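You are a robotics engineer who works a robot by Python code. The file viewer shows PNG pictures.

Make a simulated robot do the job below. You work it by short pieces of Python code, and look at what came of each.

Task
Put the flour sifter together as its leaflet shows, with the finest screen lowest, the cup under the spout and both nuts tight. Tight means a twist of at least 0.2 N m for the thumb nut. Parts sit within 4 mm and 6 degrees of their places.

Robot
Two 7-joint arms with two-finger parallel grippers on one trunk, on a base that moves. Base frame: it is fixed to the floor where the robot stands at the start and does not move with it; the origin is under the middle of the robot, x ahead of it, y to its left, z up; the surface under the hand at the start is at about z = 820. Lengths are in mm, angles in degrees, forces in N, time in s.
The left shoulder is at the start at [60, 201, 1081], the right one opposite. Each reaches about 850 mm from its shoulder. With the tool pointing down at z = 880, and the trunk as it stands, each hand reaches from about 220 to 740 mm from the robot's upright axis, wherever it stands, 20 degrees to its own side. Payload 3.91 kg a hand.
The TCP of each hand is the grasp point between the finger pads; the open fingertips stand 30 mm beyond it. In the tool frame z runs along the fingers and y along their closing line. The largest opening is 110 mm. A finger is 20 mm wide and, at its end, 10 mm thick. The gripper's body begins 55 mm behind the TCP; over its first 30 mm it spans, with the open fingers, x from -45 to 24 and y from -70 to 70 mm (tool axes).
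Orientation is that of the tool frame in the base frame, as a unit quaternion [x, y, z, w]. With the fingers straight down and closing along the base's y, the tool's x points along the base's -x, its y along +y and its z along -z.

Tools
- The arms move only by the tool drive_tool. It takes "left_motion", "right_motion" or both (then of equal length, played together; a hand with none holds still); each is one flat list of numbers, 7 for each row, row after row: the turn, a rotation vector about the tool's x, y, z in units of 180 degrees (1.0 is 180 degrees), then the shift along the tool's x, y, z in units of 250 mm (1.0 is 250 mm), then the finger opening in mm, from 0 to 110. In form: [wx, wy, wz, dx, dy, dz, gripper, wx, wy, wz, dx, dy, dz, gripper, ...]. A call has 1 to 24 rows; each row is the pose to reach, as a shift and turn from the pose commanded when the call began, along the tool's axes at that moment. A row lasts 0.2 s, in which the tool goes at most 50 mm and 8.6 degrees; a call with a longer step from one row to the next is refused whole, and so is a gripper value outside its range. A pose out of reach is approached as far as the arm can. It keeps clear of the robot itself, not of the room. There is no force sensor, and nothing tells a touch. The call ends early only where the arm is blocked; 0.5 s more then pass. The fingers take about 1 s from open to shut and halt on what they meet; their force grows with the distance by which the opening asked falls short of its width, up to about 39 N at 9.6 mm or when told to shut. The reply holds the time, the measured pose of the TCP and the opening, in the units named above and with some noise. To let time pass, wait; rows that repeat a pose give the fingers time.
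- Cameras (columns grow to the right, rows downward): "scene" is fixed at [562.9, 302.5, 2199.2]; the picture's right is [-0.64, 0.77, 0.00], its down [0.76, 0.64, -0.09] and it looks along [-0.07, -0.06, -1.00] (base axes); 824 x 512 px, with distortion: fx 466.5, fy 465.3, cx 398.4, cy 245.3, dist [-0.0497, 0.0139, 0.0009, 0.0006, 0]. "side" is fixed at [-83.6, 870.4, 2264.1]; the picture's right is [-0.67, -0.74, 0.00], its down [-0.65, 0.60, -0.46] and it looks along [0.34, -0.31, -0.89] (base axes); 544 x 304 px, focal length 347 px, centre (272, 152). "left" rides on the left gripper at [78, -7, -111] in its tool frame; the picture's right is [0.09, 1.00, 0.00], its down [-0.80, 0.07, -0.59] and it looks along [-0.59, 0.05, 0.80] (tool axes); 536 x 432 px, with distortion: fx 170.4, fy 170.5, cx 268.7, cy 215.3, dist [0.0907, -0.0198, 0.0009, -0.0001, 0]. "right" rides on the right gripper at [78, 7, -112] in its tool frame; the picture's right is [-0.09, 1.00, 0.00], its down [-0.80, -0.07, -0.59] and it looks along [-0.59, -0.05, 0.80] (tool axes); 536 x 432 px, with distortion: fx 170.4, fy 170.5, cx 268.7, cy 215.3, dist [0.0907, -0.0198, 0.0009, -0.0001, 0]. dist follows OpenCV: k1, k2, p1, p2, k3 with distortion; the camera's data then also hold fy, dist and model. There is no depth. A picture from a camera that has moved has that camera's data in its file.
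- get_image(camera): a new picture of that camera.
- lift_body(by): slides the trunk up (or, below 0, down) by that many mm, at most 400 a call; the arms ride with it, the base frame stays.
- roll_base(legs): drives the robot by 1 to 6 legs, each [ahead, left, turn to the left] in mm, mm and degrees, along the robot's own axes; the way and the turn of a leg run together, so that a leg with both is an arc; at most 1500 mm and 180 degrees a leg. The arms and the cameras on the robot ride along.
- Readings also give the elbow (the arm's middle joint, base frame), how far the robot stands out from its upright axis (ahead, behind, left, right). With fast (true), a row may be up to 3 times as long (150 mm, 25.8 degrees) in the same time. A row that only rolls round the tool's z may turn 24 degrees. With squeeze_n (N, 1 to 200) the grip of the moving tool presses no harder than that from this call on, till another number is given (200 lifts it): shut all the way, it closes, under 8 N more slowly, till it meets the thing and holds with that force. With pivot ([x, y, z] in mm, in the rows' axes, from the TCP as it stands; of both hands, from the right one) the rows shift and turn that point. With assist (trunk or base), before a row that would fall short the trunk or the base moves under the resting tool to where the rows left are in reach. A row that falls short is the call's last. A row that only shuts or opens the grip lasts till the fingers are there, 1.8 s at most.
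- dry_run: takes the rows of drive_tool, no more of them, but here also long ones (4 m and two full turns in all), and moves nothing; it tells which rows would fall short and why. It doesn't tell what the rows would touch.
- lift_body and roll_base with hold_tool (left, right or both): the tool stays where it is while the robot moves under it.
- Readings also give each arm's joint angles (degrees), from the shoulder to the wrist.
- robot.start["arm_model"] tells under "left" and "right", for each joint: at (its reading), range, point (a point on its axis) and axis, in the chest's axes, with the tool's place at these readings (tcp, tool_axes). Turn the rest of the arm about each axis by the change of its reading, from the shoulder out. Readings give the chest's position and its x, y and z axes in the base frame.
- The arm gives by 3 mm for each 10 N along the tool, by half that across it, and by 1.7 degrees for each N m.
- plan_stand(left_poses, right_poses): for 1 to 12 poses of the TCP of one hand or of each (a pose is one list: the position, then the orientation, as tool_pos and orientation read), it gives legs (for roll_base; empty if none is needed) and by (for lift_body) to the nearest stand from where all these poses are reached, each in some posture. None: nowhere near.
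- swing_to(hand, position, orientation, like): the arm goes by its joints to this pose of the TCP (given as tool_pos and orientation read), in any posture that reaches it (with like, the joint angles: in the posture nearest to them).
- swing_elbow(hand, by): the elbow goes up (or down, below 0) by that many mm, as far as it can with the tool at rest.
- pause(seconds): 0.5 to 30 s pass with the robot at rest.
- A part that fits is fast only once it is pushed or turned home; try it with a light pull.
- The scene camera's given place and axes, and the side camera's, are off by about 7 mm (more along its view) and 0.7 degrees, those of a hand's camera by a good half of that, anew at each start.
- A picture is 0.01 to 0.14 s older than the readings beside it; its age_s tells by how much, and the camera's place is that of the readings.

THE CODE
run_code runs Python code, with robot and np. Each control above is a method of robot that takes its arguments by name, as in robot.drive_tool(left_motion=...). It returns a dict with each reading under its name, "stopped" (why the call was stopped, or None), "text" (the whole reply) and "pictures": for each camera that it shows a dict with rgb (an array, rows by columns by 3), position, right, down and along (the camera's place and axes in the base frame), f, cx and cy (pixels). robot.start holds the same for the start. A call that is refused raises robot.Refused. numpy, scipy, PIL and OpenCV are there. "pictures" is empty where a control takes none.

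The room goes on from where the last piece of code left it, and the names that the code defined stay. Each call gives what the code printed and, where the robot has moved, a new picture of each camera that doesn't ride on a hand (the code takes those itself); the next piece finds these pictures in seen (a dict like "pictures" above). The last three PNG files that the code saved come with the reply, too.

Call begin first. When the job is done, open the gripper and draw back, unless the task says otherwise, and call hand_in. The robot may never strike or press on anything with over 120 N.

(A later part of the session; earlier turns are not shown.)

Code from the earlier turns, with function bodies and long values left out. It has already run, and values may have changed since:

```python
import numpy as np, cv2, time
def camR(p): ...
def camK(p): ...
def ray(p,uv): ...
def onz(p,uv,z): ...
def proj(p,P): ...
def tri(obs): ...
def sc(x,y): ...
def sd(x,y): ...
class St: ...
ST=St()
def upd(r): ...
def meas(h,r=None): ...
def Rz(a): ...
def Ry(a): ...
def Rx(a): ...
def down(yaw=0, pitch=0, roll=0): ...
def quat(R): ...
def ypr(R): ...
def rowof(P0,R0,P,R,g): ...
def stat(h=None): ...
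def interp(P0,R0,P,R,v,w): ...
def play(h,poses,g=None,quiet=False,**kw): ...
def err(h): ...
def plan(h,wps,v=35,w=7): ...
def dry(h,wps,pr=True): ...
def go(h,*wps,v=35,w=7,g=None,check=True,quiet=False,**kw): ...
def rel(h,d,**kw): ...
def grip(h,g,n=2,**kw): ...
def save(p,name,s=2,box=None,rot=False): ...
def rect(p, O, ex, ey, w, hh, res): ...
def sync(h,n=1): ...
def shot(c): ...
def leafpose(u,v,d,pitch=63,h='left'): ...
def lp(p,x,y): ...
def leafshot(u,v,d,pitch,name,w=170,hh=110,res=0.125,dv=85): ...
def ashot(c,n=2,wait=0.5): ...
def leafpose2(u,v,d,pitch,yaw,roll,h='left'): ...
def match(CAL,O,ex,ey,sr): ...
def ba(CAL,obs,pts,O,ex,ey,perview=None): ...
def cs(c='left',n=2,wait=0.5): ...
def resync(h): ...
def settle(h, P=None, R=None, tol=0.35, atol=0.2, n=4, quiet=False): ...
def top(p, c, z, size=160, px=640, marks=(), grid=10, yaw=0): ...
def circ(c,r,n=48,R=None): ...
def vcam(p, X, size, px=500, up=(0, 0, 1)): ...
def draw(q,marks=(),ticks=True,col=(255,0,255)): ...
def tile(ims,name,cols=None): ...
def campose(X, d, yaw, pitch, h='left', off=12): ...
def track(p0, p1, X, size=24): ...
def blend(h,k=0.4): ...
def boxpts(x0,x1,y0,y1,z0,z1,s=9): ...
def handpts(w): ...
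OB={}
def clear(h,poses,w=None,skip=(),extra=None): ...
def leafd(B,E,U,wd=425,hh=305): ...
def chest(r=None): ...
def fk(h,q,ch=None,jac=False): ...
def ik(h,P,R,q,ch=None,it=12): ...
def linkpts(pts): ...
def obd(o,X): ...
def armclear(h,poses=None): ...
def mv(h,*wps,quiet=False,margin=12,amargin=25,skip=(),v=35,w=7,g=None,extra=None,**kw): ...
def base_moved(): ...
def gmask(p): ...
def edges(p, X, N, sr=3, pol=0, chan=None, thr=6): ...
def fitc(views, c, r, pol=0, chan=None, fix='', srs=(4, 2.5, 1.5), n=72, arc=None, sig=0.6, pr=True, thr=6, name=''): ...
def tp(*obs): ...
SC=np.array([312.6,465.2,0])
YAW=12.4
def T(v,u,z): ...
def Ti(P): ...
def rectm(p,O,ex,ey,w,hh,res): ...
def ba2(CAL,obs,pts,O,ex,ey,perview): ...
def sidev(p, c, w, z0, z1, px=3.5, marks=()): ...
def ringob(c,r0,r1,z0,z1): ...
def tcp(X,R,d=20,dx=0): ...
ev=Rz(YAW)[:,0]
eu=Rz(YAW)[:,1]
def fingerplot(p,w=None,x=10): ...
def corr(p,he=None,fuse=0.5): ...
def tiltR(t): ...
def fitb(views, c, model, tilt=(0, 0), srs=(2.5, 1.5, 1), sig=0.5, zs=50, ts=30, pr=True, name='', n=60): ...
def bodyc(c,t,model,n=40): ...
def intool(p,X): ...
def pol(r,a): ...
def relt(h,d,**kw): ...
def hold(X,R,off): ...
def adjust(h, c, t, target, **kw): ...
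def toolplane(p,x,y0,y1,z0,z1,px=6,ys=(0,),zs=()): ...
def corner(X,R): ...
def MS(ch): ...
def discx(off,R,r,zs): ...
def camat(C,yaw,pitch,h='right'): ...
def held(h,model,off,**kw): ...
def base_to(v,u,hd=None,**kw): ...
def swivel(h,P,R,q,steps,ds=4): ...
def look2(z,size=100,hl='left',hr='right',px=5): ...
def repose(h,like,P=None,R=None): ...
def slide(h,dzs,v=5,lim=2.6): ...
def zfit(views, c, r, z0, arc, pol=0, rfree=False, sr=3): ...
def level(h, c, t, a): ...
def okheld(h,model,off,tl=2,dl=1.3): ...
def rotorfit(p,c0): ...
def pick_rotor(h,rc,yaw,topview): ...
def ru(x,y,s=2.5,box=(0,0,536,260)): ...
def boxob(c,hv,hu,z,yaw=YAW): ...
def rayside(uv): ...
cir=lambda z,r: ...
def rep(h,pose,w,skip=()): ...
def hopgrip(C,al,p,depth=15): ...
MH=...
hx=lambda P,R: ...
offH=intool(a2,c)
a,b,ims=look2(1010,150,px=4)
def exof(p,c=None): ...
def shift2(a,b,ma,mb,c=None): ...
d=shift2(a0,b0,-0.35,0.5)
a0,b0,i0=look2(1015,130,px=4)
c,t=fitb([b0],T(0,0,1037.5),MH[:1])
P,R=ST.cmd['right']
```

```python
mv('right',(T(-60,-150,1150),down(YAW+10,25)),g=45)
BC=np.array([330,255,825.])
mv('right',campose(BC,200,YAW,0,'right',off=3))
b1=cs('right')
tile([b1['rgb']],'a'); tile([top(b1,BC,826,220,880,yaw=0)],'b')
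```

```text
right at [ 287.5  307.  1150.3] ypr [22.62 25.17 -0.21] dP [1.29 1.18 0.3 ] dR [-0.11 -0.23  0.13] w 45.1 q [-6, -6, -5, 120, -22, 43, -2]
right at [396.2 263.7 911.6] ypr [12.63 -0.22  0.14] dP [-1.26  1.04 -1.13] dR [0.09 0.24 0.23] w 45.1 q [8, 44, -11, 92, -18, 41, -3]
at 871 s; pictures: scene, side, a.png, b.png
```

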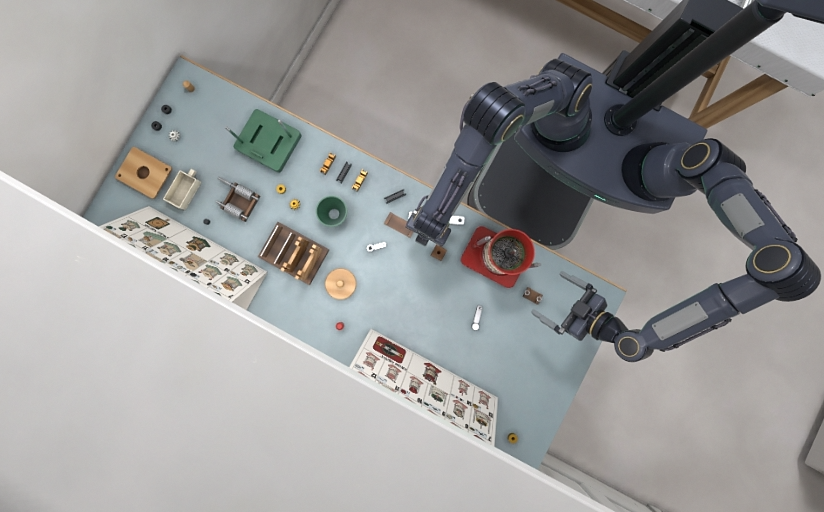

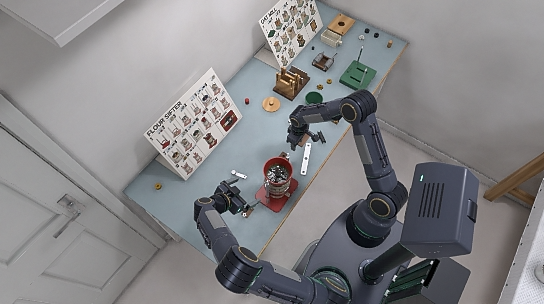

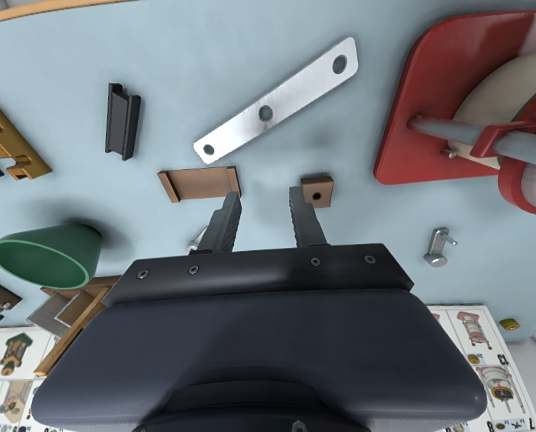

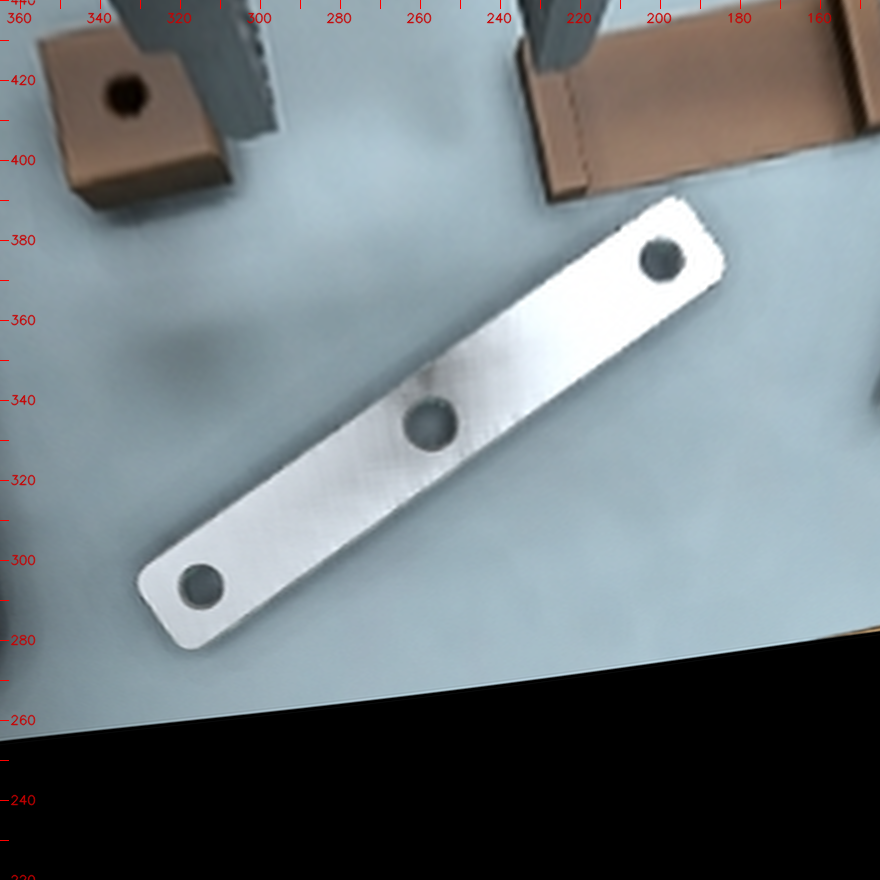

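```python
Rb=down(125.4,0); BC=np.array([334.2,257.3,826])
mv('right',(np.array([370,255,925.]),down(70,0)),(np.array([BC[0],BC[1],900.]),Rb),g=45)
b2=cs('right')
HB=[]
for c0,r in (([293.5,314.7,826],5.5),([334.2,257.3,826],6.7),([375.3,199.7,826],5.5)):
    c,rr=fitc([b1,b2],c0,r,pol=1,srs=(2.5,1.5,1),n=36,sig=0.4); HB.append(np.array(c))
print(np.linalg.norm(HB[0]-HB[2]),np.degrees(np.arctan2(*(HB[0]-HB[2])[[1,0]])))
tile([b2['rgb']],'a'); tile([top(b2,BC,826,200,800,yaw=125.4)],'b')
```

```text
right at [333.7 259.  900.5] ypr [125.13   0.1    0.31] dP [-0.5  1.7  0.5] dR [-0.1   0.31 -0.27] w 45.1 q [26, 39, 11, 107, -45, 38, -94]
 c [293.41 315.52 824.22] D 14.3 n [22, 15] med 0.08 off 0.2
 c [332.6  258.88 823.28] D 12.4 n [13, 13] med 0.09 off 0.1
 c [376.04 200.69 832.34] D 11.3 n [8, 13] med 0.07 off 0.1
141.6947404190328 125.73789316445419
at 875 s; pictures: scene, side, a.png, b.png
```

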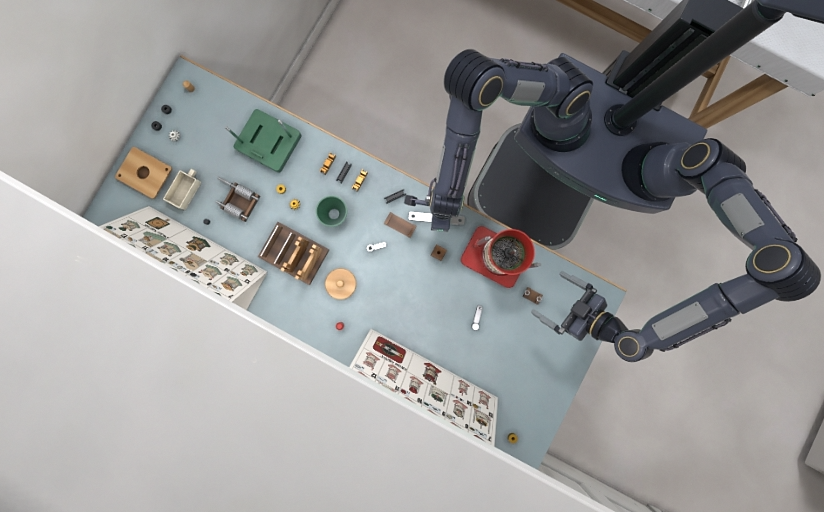

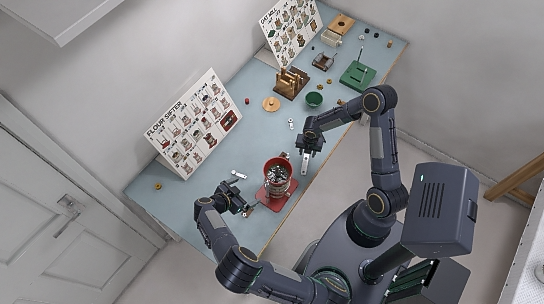

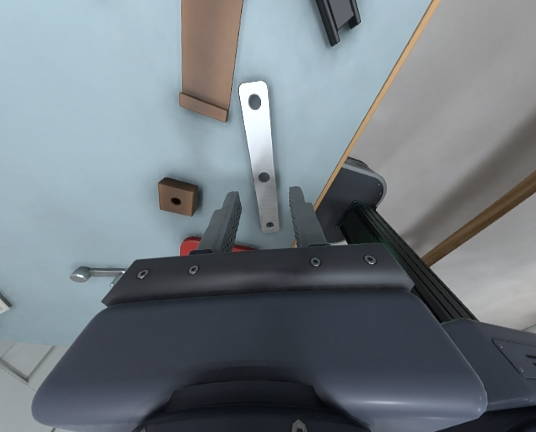

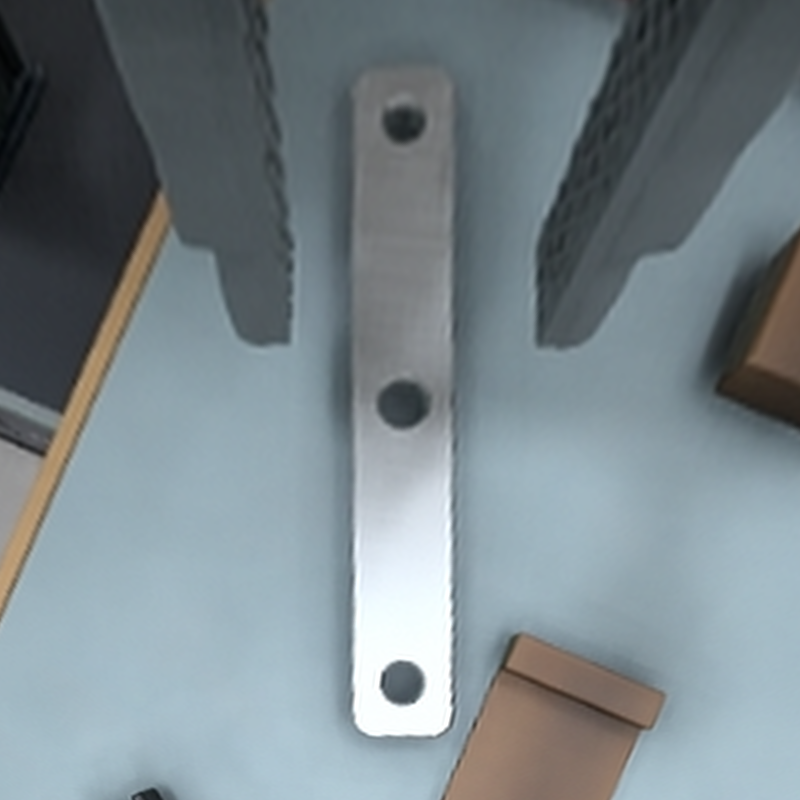

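```python
P,R=b2['tool']; BC=np.array([334.2,257.3,826])+pol(-1,125.4)+pol(0.7,35.4)
d=intool(b2,BC); print(d)
Rb=down(125.35,0)
P0=ST.cmd['right'][0]+(BC-P)*[1,1,0]
go('right',(np.array([P0[0],P0[1],862.]),Rb),v=10)
b3=cs('right')
go('right',(np.array([P0[0],P0[1],851.]),Rb),v=3)
b4=cs('right'); 
grip('right',0,n=2)
rel('right',[0,0,25],v=5)
b5=cs('right')
tile([top(b4,BC,826,180,540,yaw=125.4),top(b5,BC,851,180,540,yaw=125.4)],'a'); tile([b5['rgb']],'b')
```

```text
[ 2.11 -1.69 73.65]
right at [336.  257.4 859.4] ypr [124.97   0.1    0.31] dP [-0.39  0.33 -2.6 ] dR [-0.1   0.31 -0.38] w 45.1 q [25, 44, 8, 105, -49, 34, -91]
right at [335.9 257.2 851.7] ypr [125.13   0.15   0.21] dP [-0.49  0.13  0.7 ] dR [ 0.    0.26 -0.22] w 45.1 q [25, 46, 7, 104, -49, 32, -91]
right at [336.4 257.3 850.5] ypr [125.49   0.21  -0.15] dP [ 0.01  0.23 -0.5 ] dR [ 0.26 -0.    0.14] w 24.8 q [25, 46, 7, 105, -50, 32, -91]
right at [334.1 255.7 876.4] ypr [125.49   0.21  -0.15] dP [-2.29 -1.37  0.4 ] dR [ 0.26 -0.    0.14] w 24.8 q [26, 42, 9, 106, -47, 35, -93]
at 882 s; pictures: scene, side, a.png, b.png
```

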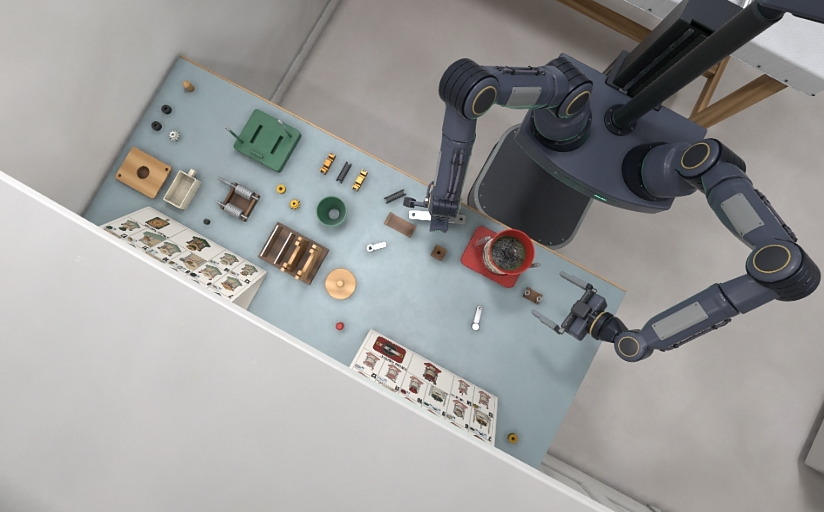

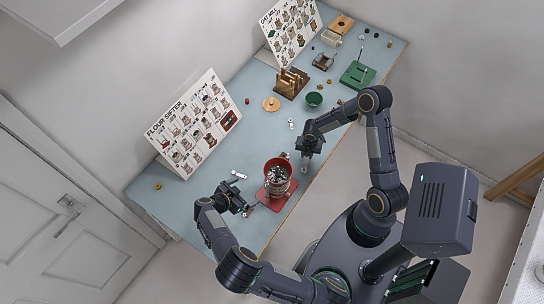

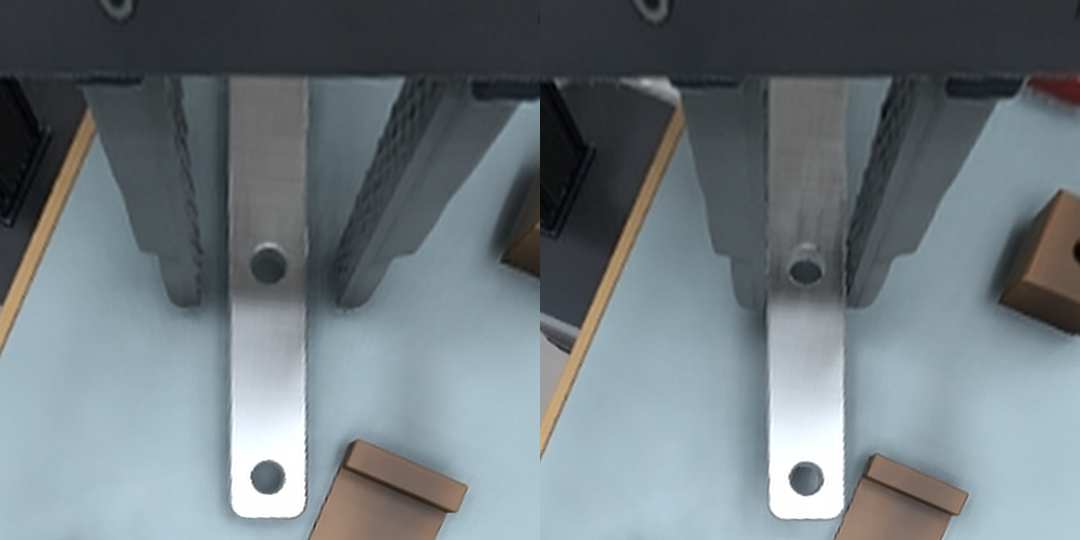

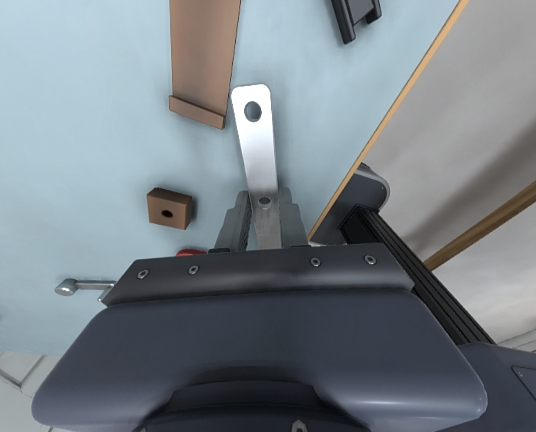

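```python
f=pol(1,125.4); l=pol(1,215.4)
Xc=np.array([BC[0],BC[1],851])+f*(270-265)/3+l*(270-267)/3; Xn=np.array([BC[0],BC[1],851])+f*(270-478)/3+l*(270-266.5)/3
offB=intool(b5,Xc); offBn=intool(b5,Xn); print(offB,offBn)
mv('left',camat(T(80,300,1080),YAW-100,60,'left'))
Rb2=down(YAW+90,0)
mv('right',hold([BC[0],BC[1]-5,1115],Rb,offB),hold(T(0,-100,1115),Rb2,offB),hold(T(0,0,1115),Rb2,offB),hold(T(0,0,1090),Rb2,offB),v=25,margin=8)
a,b,ims=look2(1075,160,px=4)
tile([ims[0],top(b,T(0,-35,0),1065,130,640,yaw=YAW+90)],'a')
```

```text
[-1.89 -0.6  25.24] [69.11 -0.39 25.01]
left at [ 339.   640.3 1092.9] ypr [-87.56  60.02  -0.  ] dP [ 0.03 -0.36  0.85] dR [-0.02  0.    0.03] w 110.3 q [8, 43, 10, 83, 35, 68, -114]
right at [ 312.1  463.6 1115.2] ypr [102.34  -0.07   0.09] dP [-0.32  0.37 -0.04] dR [-0.09  0.07 -0.06] w 24.8 q [-2, 29, 26, 94, -32, 72, -51]
at 889 s; pictures: scene, side, a.png
```

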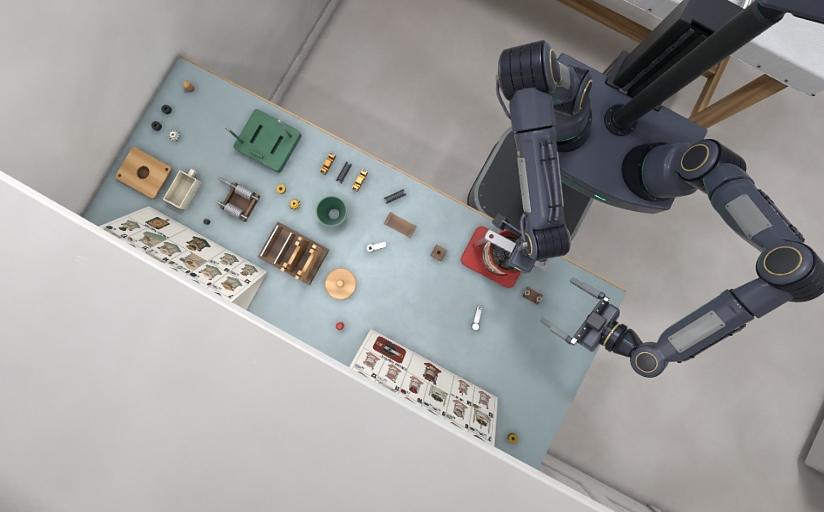

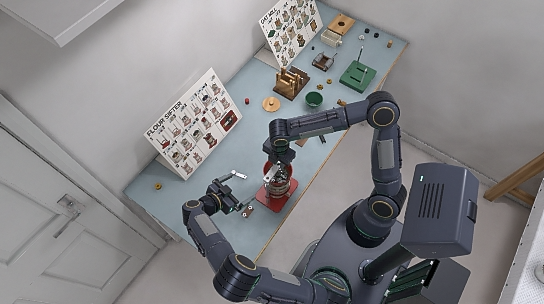

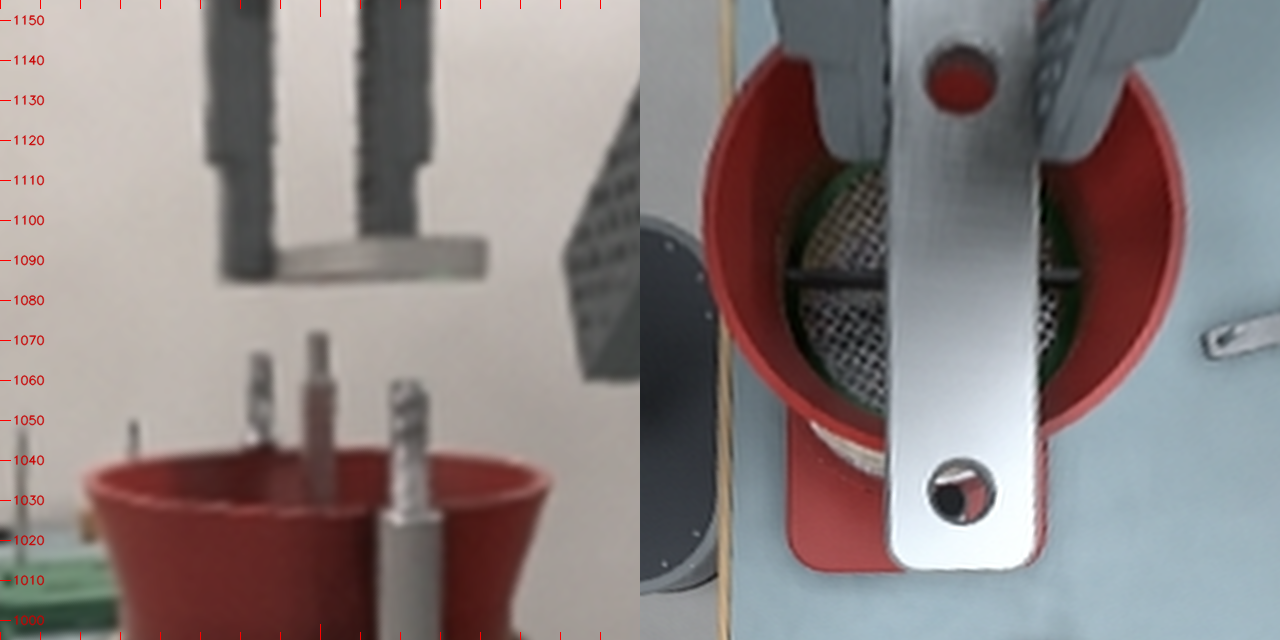

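```python
rel('right',-0.4*ev+[0,0,-10.5],v=4)
a,b,ims=look2(1070,100,px=6)
tile([ims[0],top(b,T(0,-70,0),1070,40,600,yaw=YAW+90)],'a'); tile([top(b,T(0,0,0),1076,40,500,yaw=YAW+90)],'b'); print(Ti(b['position']))
```

```text
right at [ 311.6  460.9 1105.2] ypr [102.34  -0.07   0.09] dP [-0.3  -2.39  0.48] dR [-0.05  0.04 -0.04] w 24.8 q [-2, 29, 26, 96, -32, 70, -51]
[ -14.32  -84.64 1214.58]
at 891 s; pictures: scene, side, a.png, b.png
```

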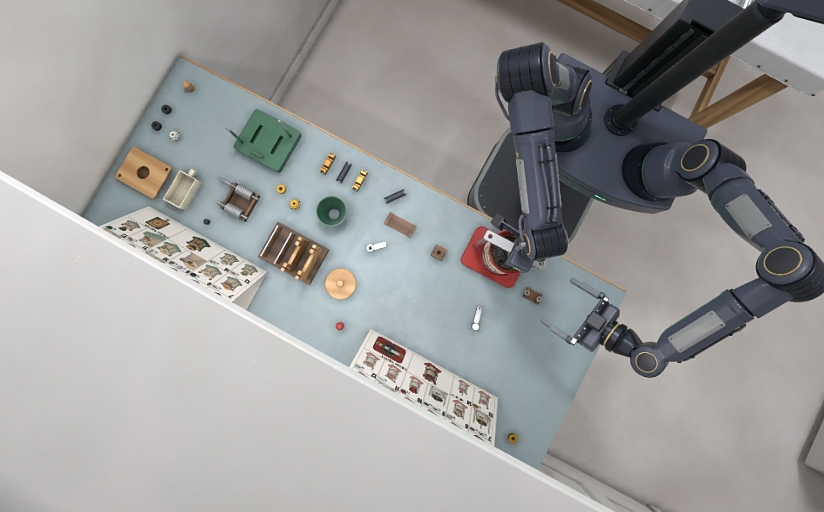

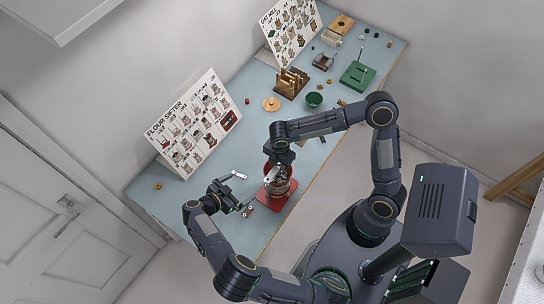

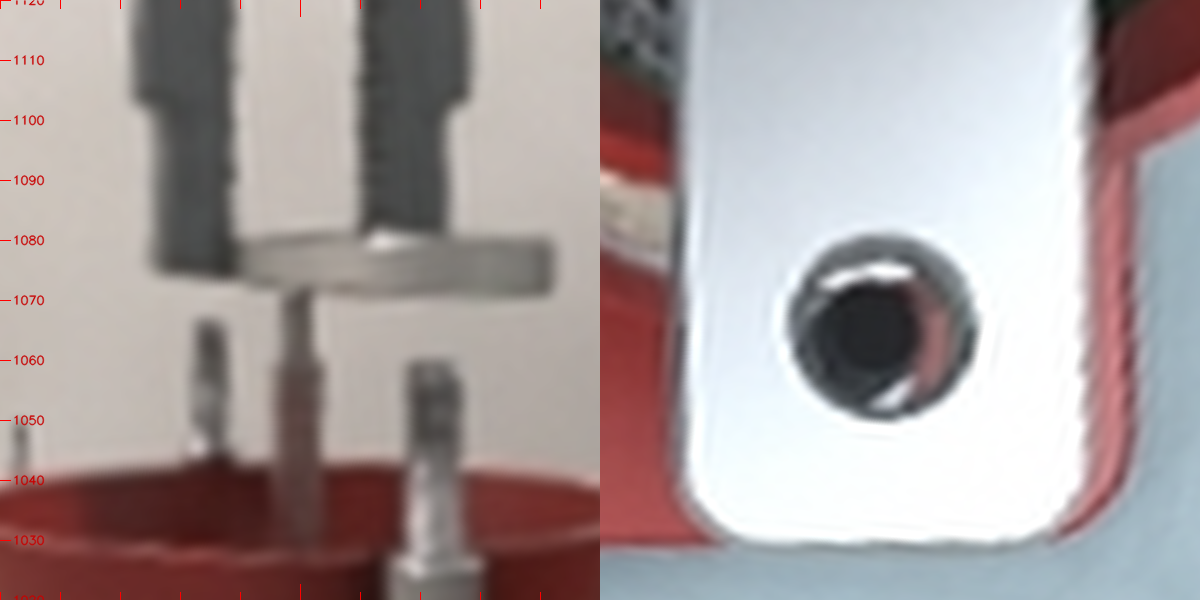

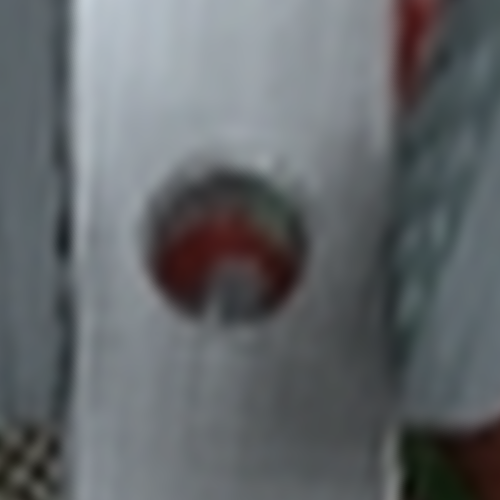

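```python
rel('right',0.5*ev+1.0*eu+[0,0,-7],v=2.5)
a,b,ims=look2(1065,100,px=6)
tile([ims[0],top(b,T(0,-70,0),1068,40,600,yaw=YAW+90)],'a')
```

```text
right at [ 313.2  463.2 1097.5] ypr [102.34  -0.07   0.09] dP [ 1.03 -1.17 -0.22] dR [-0.05  0.04 -0.04] w 24.8 q [-2, 30, 25, 96, -33, 70, -50]
at 893 s; pictures: scene, side, a.png
```

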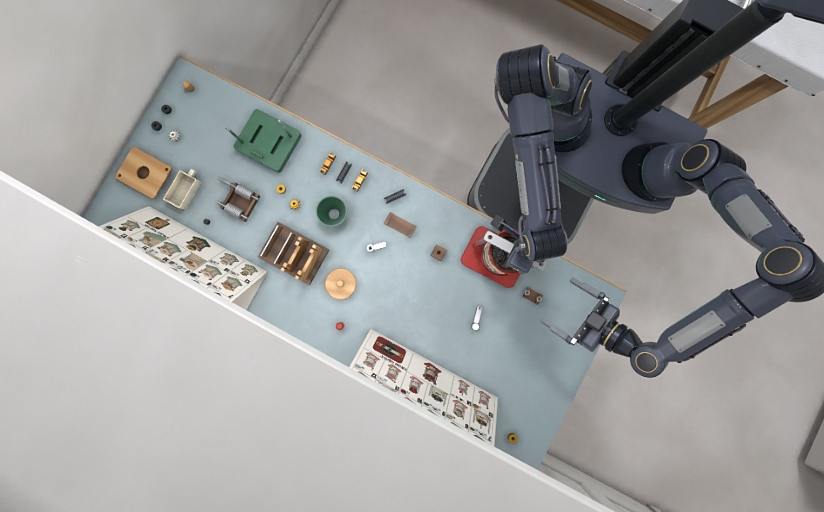

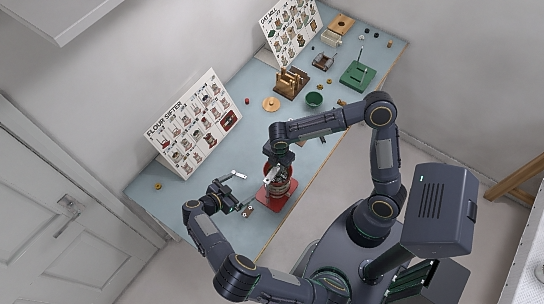

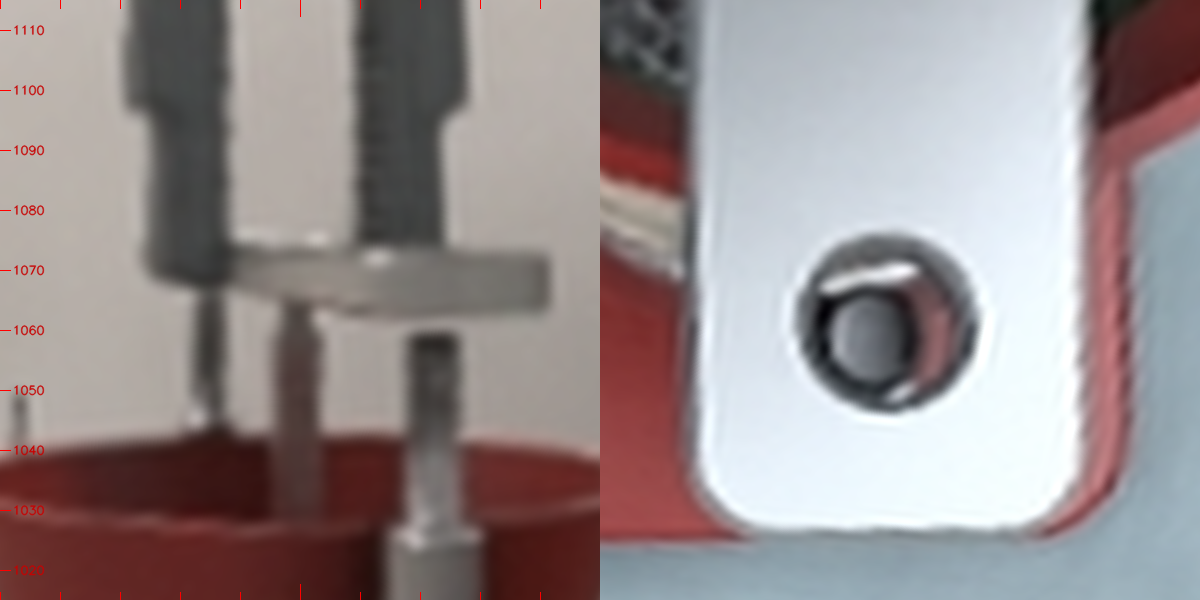

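```python
rel('right',-0.55*ev+[0,0,-1],v=2)
rel('right',[0,0,-5],v=1.5)
a0,b0,i0=look2(1060,100,px=5)
ok=meas('right')[0][2]-ST.cmd['right'][0][2]<2.5
if ok: ok=slide('right',[-5,-5],v=2)
a,b,ims=look2(1060,100,px=5)
tile([i0[0],ims[0],top(b,T(0,-35,0),1057,120,500,yaw=YAW+90)],'a')
```

```text
right at [ 310.7  462.4 1097.2] ypr [102.34  -0.07   0.09] dP [-0.94 -1.86  0.48] dR [-0.05  0.04 -0.04] w 24.8 q [-2, 30, 25, 96, -33, 69, -50]
right at [ 310.9  463.6 1092.3] ypr [102.34  -0.07   0.09] dP [-0.74 -0.66  0.58] dR [-0.05  0.04 -0.04] w 24.8 q [-2, 30, 25, 97, -33, 68, -50]
right at [ 310.9  464.  1085.7] ypr [102.34  -0.07   0.09] dP [-0.74 -0.26 -1.02] dR [-0.05  0.04 -0.04] w 24.8 q [-2, 31, 25, 97, -34, 68, -50]
right at [ 311.3  464.9 1081.6] ypr [102.34  -0.07   0.09] dP [-0.34  0.64 -0.12] dR [-0.05  0.04 -0.04] w 24.8 q [-2, 31, 25, 97, -34, 67, -50]
at 897 s; pictures: scene, side, a.png
```

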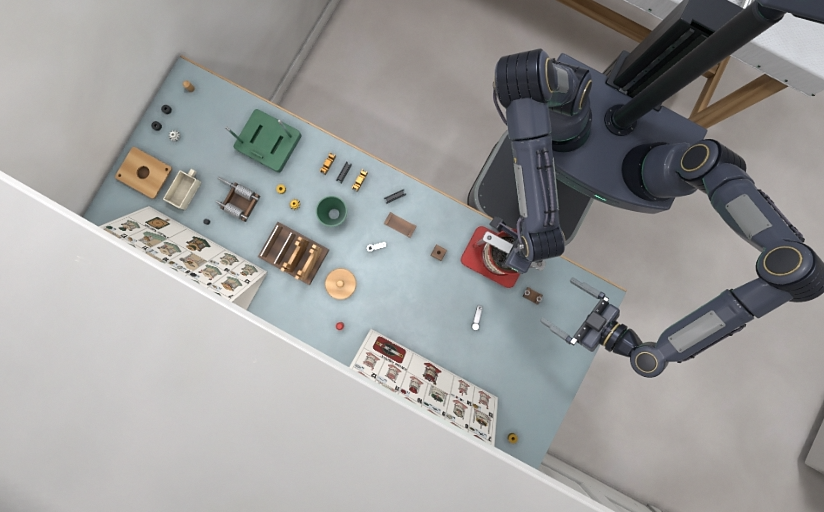

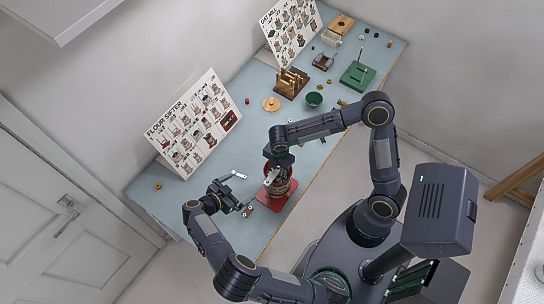

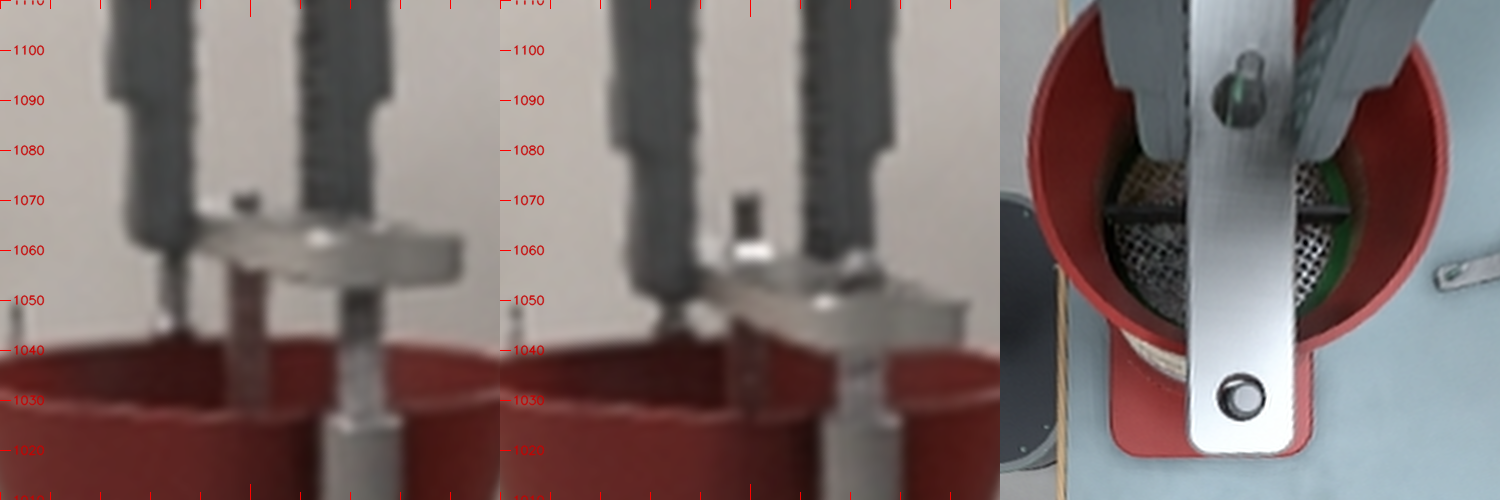

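```python
ok=slide('right',[-5,-4,-3],v=2)
a0,b0,i0=look2(1050,100,px=5)
grip('right',42)
rel('right',[0,0,50],v=12)
a,b,ims=look2(1050,100,px=5)
tile([i0[0],ims[0],top(b,T(0,0,0),1044,180,500,yaw=YAW+90)],'a')
```

```text
right at [ 310.7  463.7 1077.3] ypr [102.34  -0.16   0.02] dP [-0.94 -0.56  0.58] dR [-0.13 -0.05 -0.04] w 24.8 q [-2, 31, 24, 98, -34, 66, -49]
right at [ 311.6  463.7 1074.1] ypr [102.34  -0.07   0.09] dP [-0.04 -0.56  1.38] dR [-0.05  0.04 -0.04] w 24.8 q [-2, 32, 24, 98, -34, 66, -49]
right at [ 311.7  464.1 1069.2] ypr [102.34  -0.     0.  ] dP [ 0.06 -0.16 -0.52] dR [ 0.04 -0.03 -0.04] w 25.4 q [-1, 32, 24, 98, -34, 65, -49]
right at [ 310.6  463.  1070.4] ypr [102.34  -0.     0.  ] dP [-1.04 -1.26  0.68] dR [ 0.04 -0.03 -0.04] w 41.8 q [-1, 32, 24, 98, -34, 65, -49]
right at [ 310.2  463.9 1119.2] ypr [102.34  -0.     0.  ] dP [-1.44 -0.36 -0.52] dR [ 0.04 -0.03 -0.04] w 41.8 q [-2, 28, 26, 94, -31, 73, -52]
at 903 s; pictures: scene, side, a.png
```

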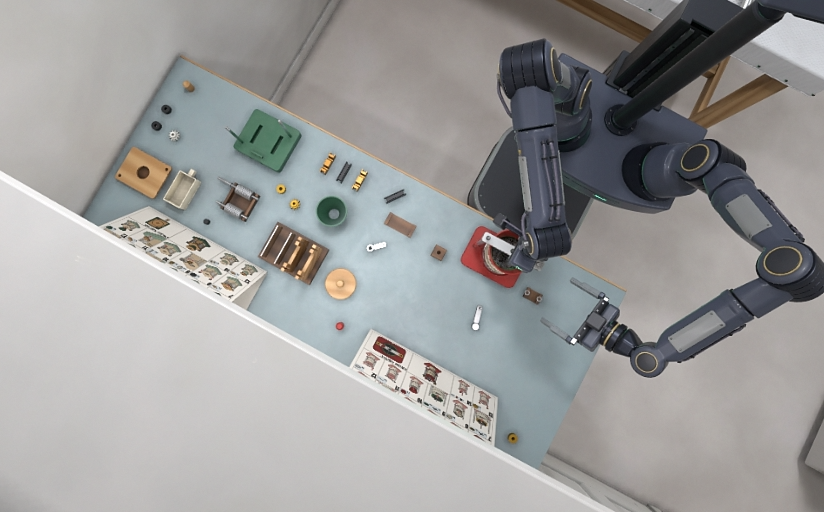

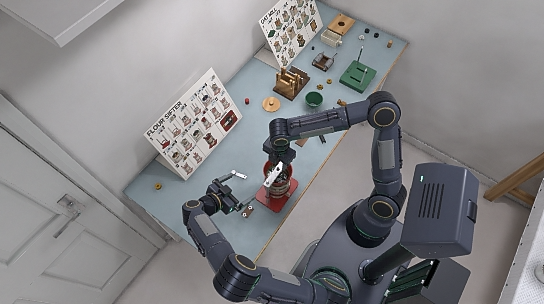

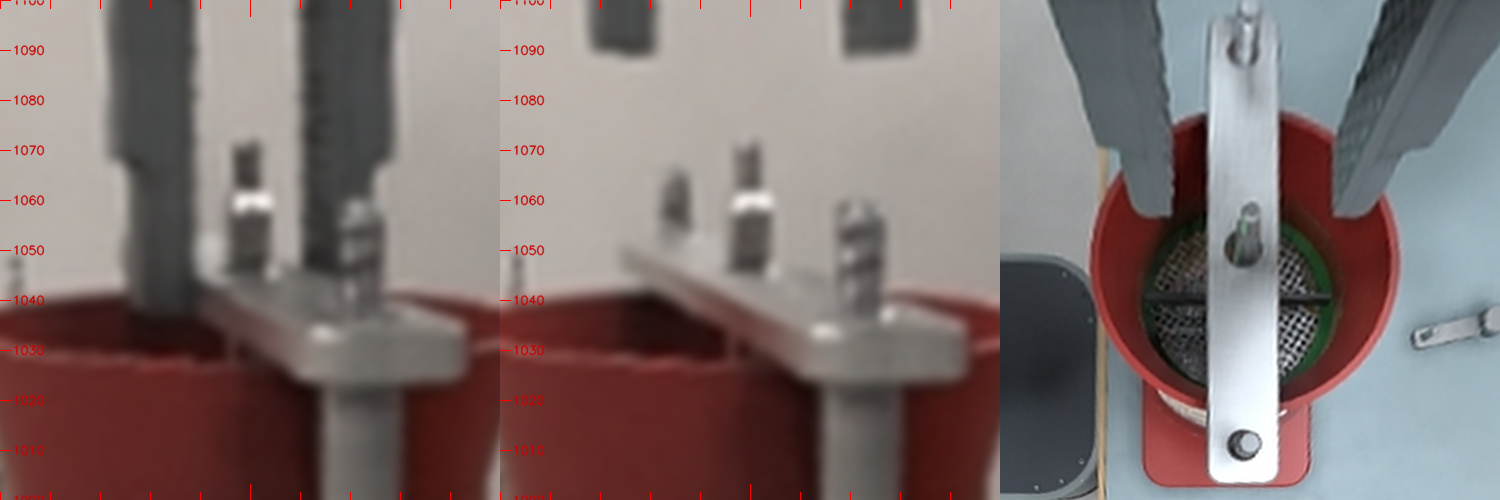

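```python
mv('right',(T(-20,-160,1150),down(YAW+70,15)))
OB['bar']=boxob if False else OB.get('bar'); OB.pop('bar')
WC=np.array([326,622,840.])
mv('left',(T(50,230,1050),down(YAW-70,35)),g=45)
mv('left',campose(WC,190,YAW-60,15,'left',off=5))
w1=cs('left')
tile([w1['rgb']],'a'); tile([top(w1,WC,840,100,700,yaw=0)],'b')
```

```text
right at [ 328.2  305.1 1149.7] ypr [82.41 15.16 -0.14] dP [ 0.78  0.46 -0.3 ] dR [ 0.14 -0.15 -0.02] w 41.8 q [23, 11, 20, 97, -10, 68, -72]
left at [ 311.7  701.3 1051.3] ypr [-57.38  35.12  -0.16] dP [-0.34  0.73  1.3 ] dR [-0.17  0.04  0.13] w 45.2 q [-3, 29, -5, 102, 25, 40, -90]
Traceback (most recent call last):
  File "code165", line 5, in <module>
    mv('left',campose(WC,190,YAW-60,15,'left',off=5))
    ~~^^^^^^^^^^^^^^^^^^^^^^^^^^^^^^^^^^^^^^^^^^^^^^^
RuntimeError: clearance [(7.2, 'funnel'), (7.7, 'postL'), (45.1, 'holder')]
at 907 s; pictures: scene, side
```

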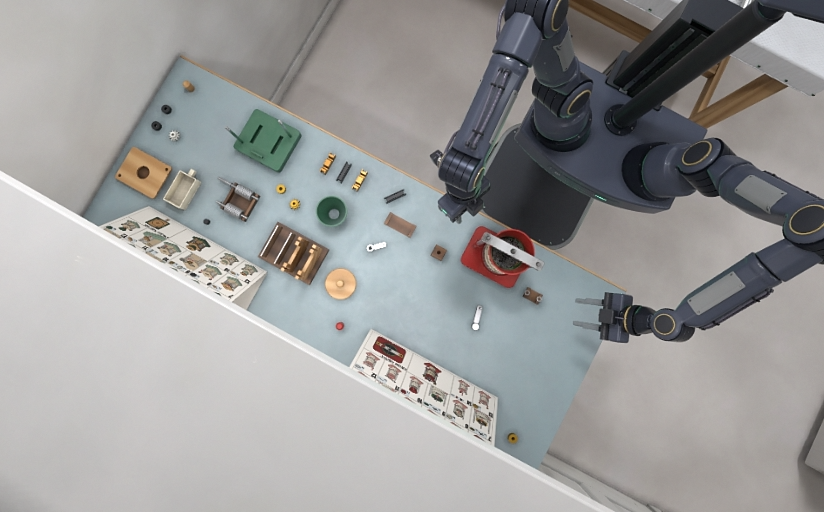

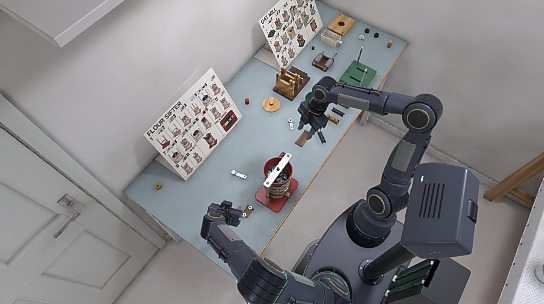

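```python
print(OB['stand'](np.array([[312,465,900.],[312,465,950.]])))
def vubox(v0,v1,u0,u1,z0,z1):
    def f(X):
        X=np.atleast_2d(X); v=(X[:,:2]-np.array(SC[:2]))@ev[:2]; u=(X[:,:2]-np.array(SC[:2]))@eu[:2]
        d=np.c_[np.maximum(v0-v,v-v1),np.maximum(u0-u,u-u1),np.maximum(z0-X[:,2],X[:,2]-z1)]
        return np.linalg.norm(np.maximum(d,0),axis=1)+np.minimum(d.max(1),0)
    return f
OB['bar']=vubox(-13,13,-84,84,1038,1046); OB.pop('holder',None)
mv('left',(T(50,200,900),down(YAW-60,20)))
w1=cs('left')
tile([w1['rgb']],'a'); tile([top(w1,WC,840,100,700,yaw=0)],'b')
```

```text
[ 67. 117.]
left at [316.3 671.3 901. ] ypr [-47.58  19.71   0.39] dP [-2.19  0.03  1.  ] dR [ 0.46 -0.07  0.15] w 45.2 q [-16, 51, -15, 102, 23, 20, -75]
at 910 s; pictures: scene, side, a.png, b.png
```

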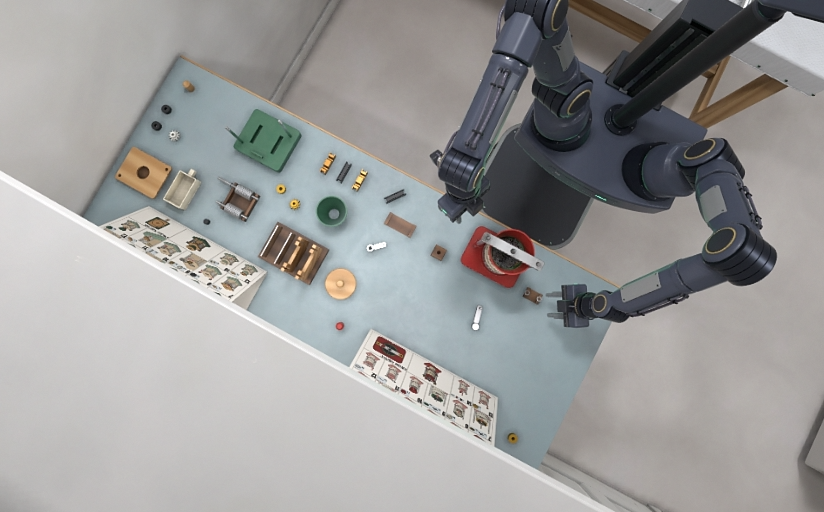

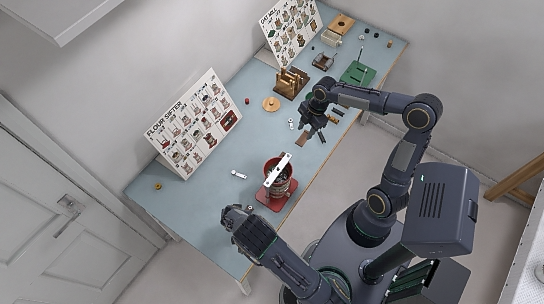

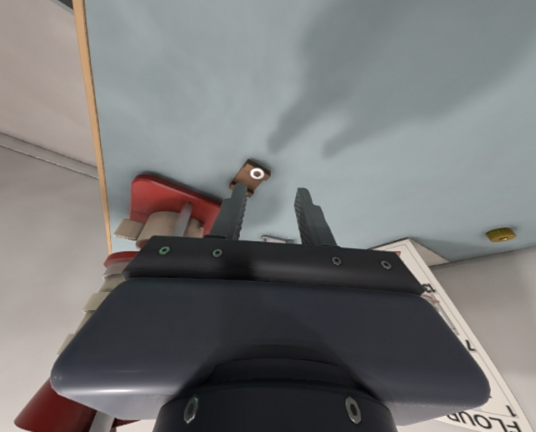

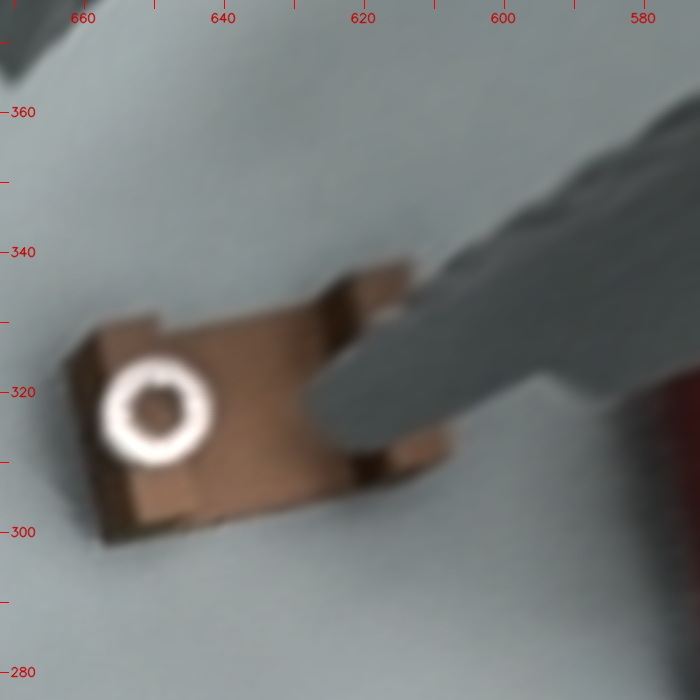

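```python
mv('left',(T(85,190,905),down(YAW-10,5)),g=110,margin=8)
w2=cs('left')
mv('left',(T(90,260,900),down(YAW-40,20)),g=110)
mv('left',(T(60,215,875),down(YAW-90,45)),g=110,margin=8)
w3=cs('left')
tile([w2['rgb'],w3['rgb']],'a'); tile([top(w2,WC,832,90,630,yaw=0),top(w3,WC,832,90,630,yaw=0)],'b')
```

```text
left at [354.9 668.  905.1] ypr [ 2.53  4.81 -0.11] dP [ 0.08 -1.02  0.1 ] dR [-0.11  0.18  0.12] w 110.0 q [-40, 67, -45, 87, 33, 41, -18]
left at [346.6 739.2 898.5] ypr [-27.67  19.87   0.27] dP [ 1.93  0.74 -1.5 ] dR [ 0.28 -0.    0.02] w 110.0 q [-14, 52, -22, 98, 30, 20, -67]
left at [325.  689.1 874.5] ypr [-77.64  45.2    0.31] dP [-0.03  1.03 -0.5 ] dR [-0.15 -0.26  0.18] w 110.0 q [20, 60, 13, 89, 21, 39, -120]
at 919 s; pictures: scene, side, a.png, b.png
```

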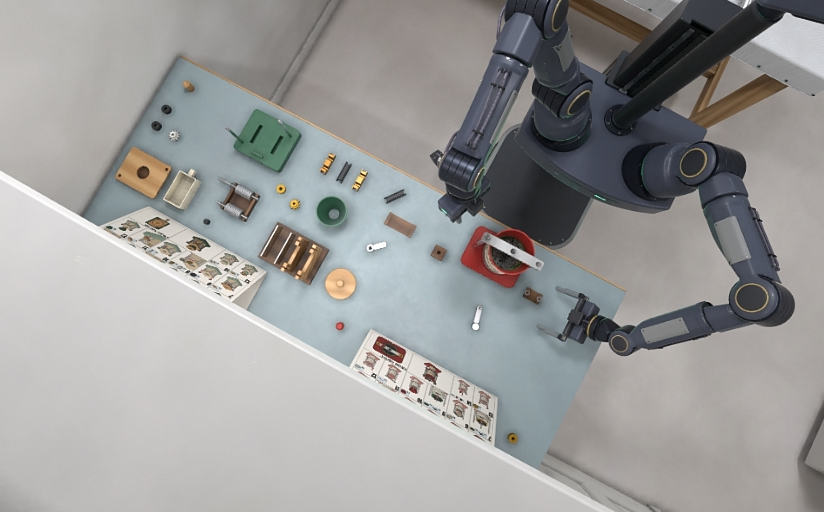

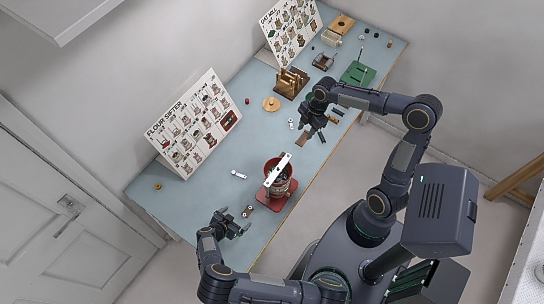

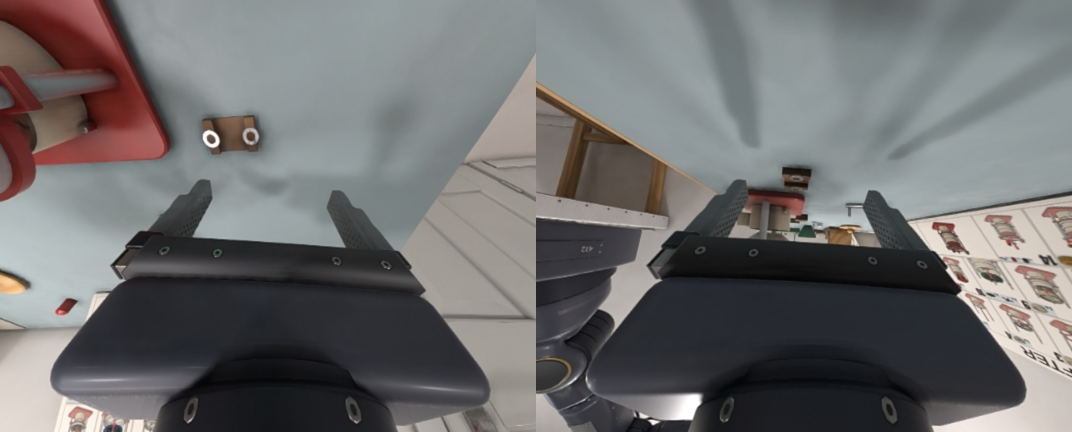

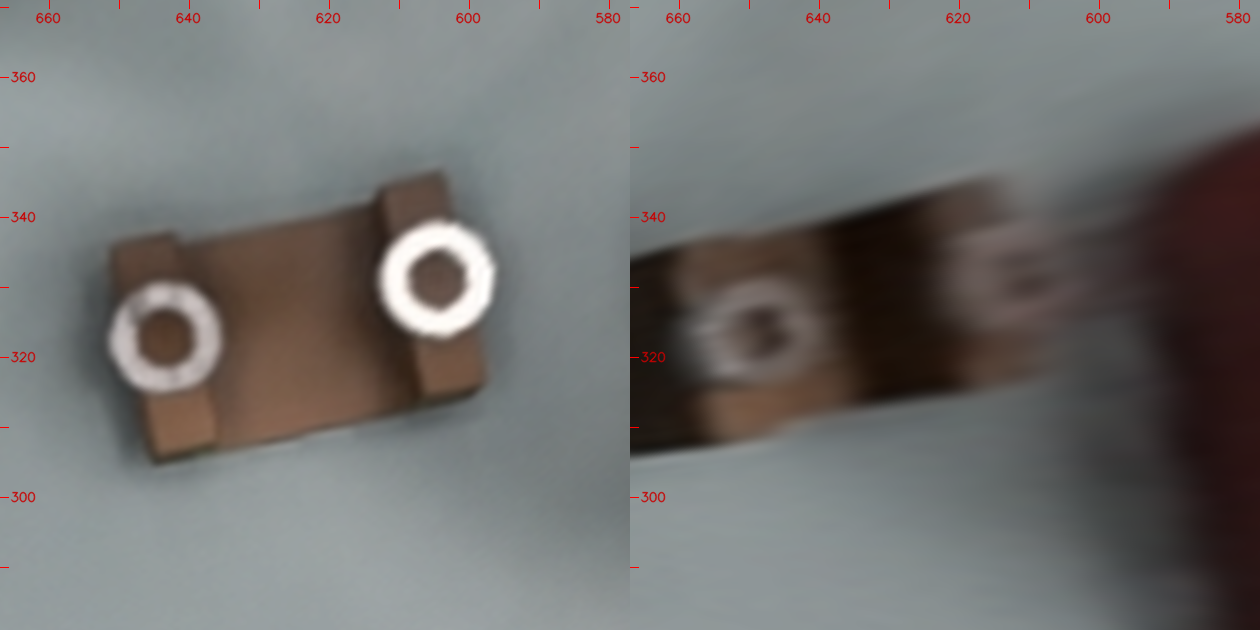

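```python
WS=[]
for c0 in ([322.9,643.3,830],[331.1,604.5,830]):
    c,r=fitc([w2,w3]+([w1] if c0[1]>620 else []),c0,8.0,pol=1,srs=(2.5,1.5,1),n=36,sig=0.4,thr=3); WS.append(np.array(c)); print(Ti(c))
def crop(p,X,half=28,s=10):
    u=proj(p,np.atleast_2d(X))[0]; x0,y0=int(u[0])-half,int(u[1])-half
    return cv2.resize(p['rgb'][max(y0,0):y0+2*half,max(x0,0):x0+2*half],(2*half*s,2*half*s),interpolation=cv2.INTER_CUBIC)
tile([sidev(w3,WS[0],60,800,860,9),sidev(w1,WS[0],60,800,860,9)],'a')
tile([top(w,WC,WS[0][2],70,420,yaw=YAW) for w in (w1,w2,w3)],'b')
```

```text
c [323.61 643.05 830.1 ] D 15.9 n [36, 29, 36] med 0.09 off 0.7
[ 48.94 171.33 830.1 ]
 c [332.8  603.54 828.38] D 16.3 n [36, 25] med 0.07 off 0.3
[ 49.44 130.77 828.38]
at 919 s; pictures: a.png, b.png
```

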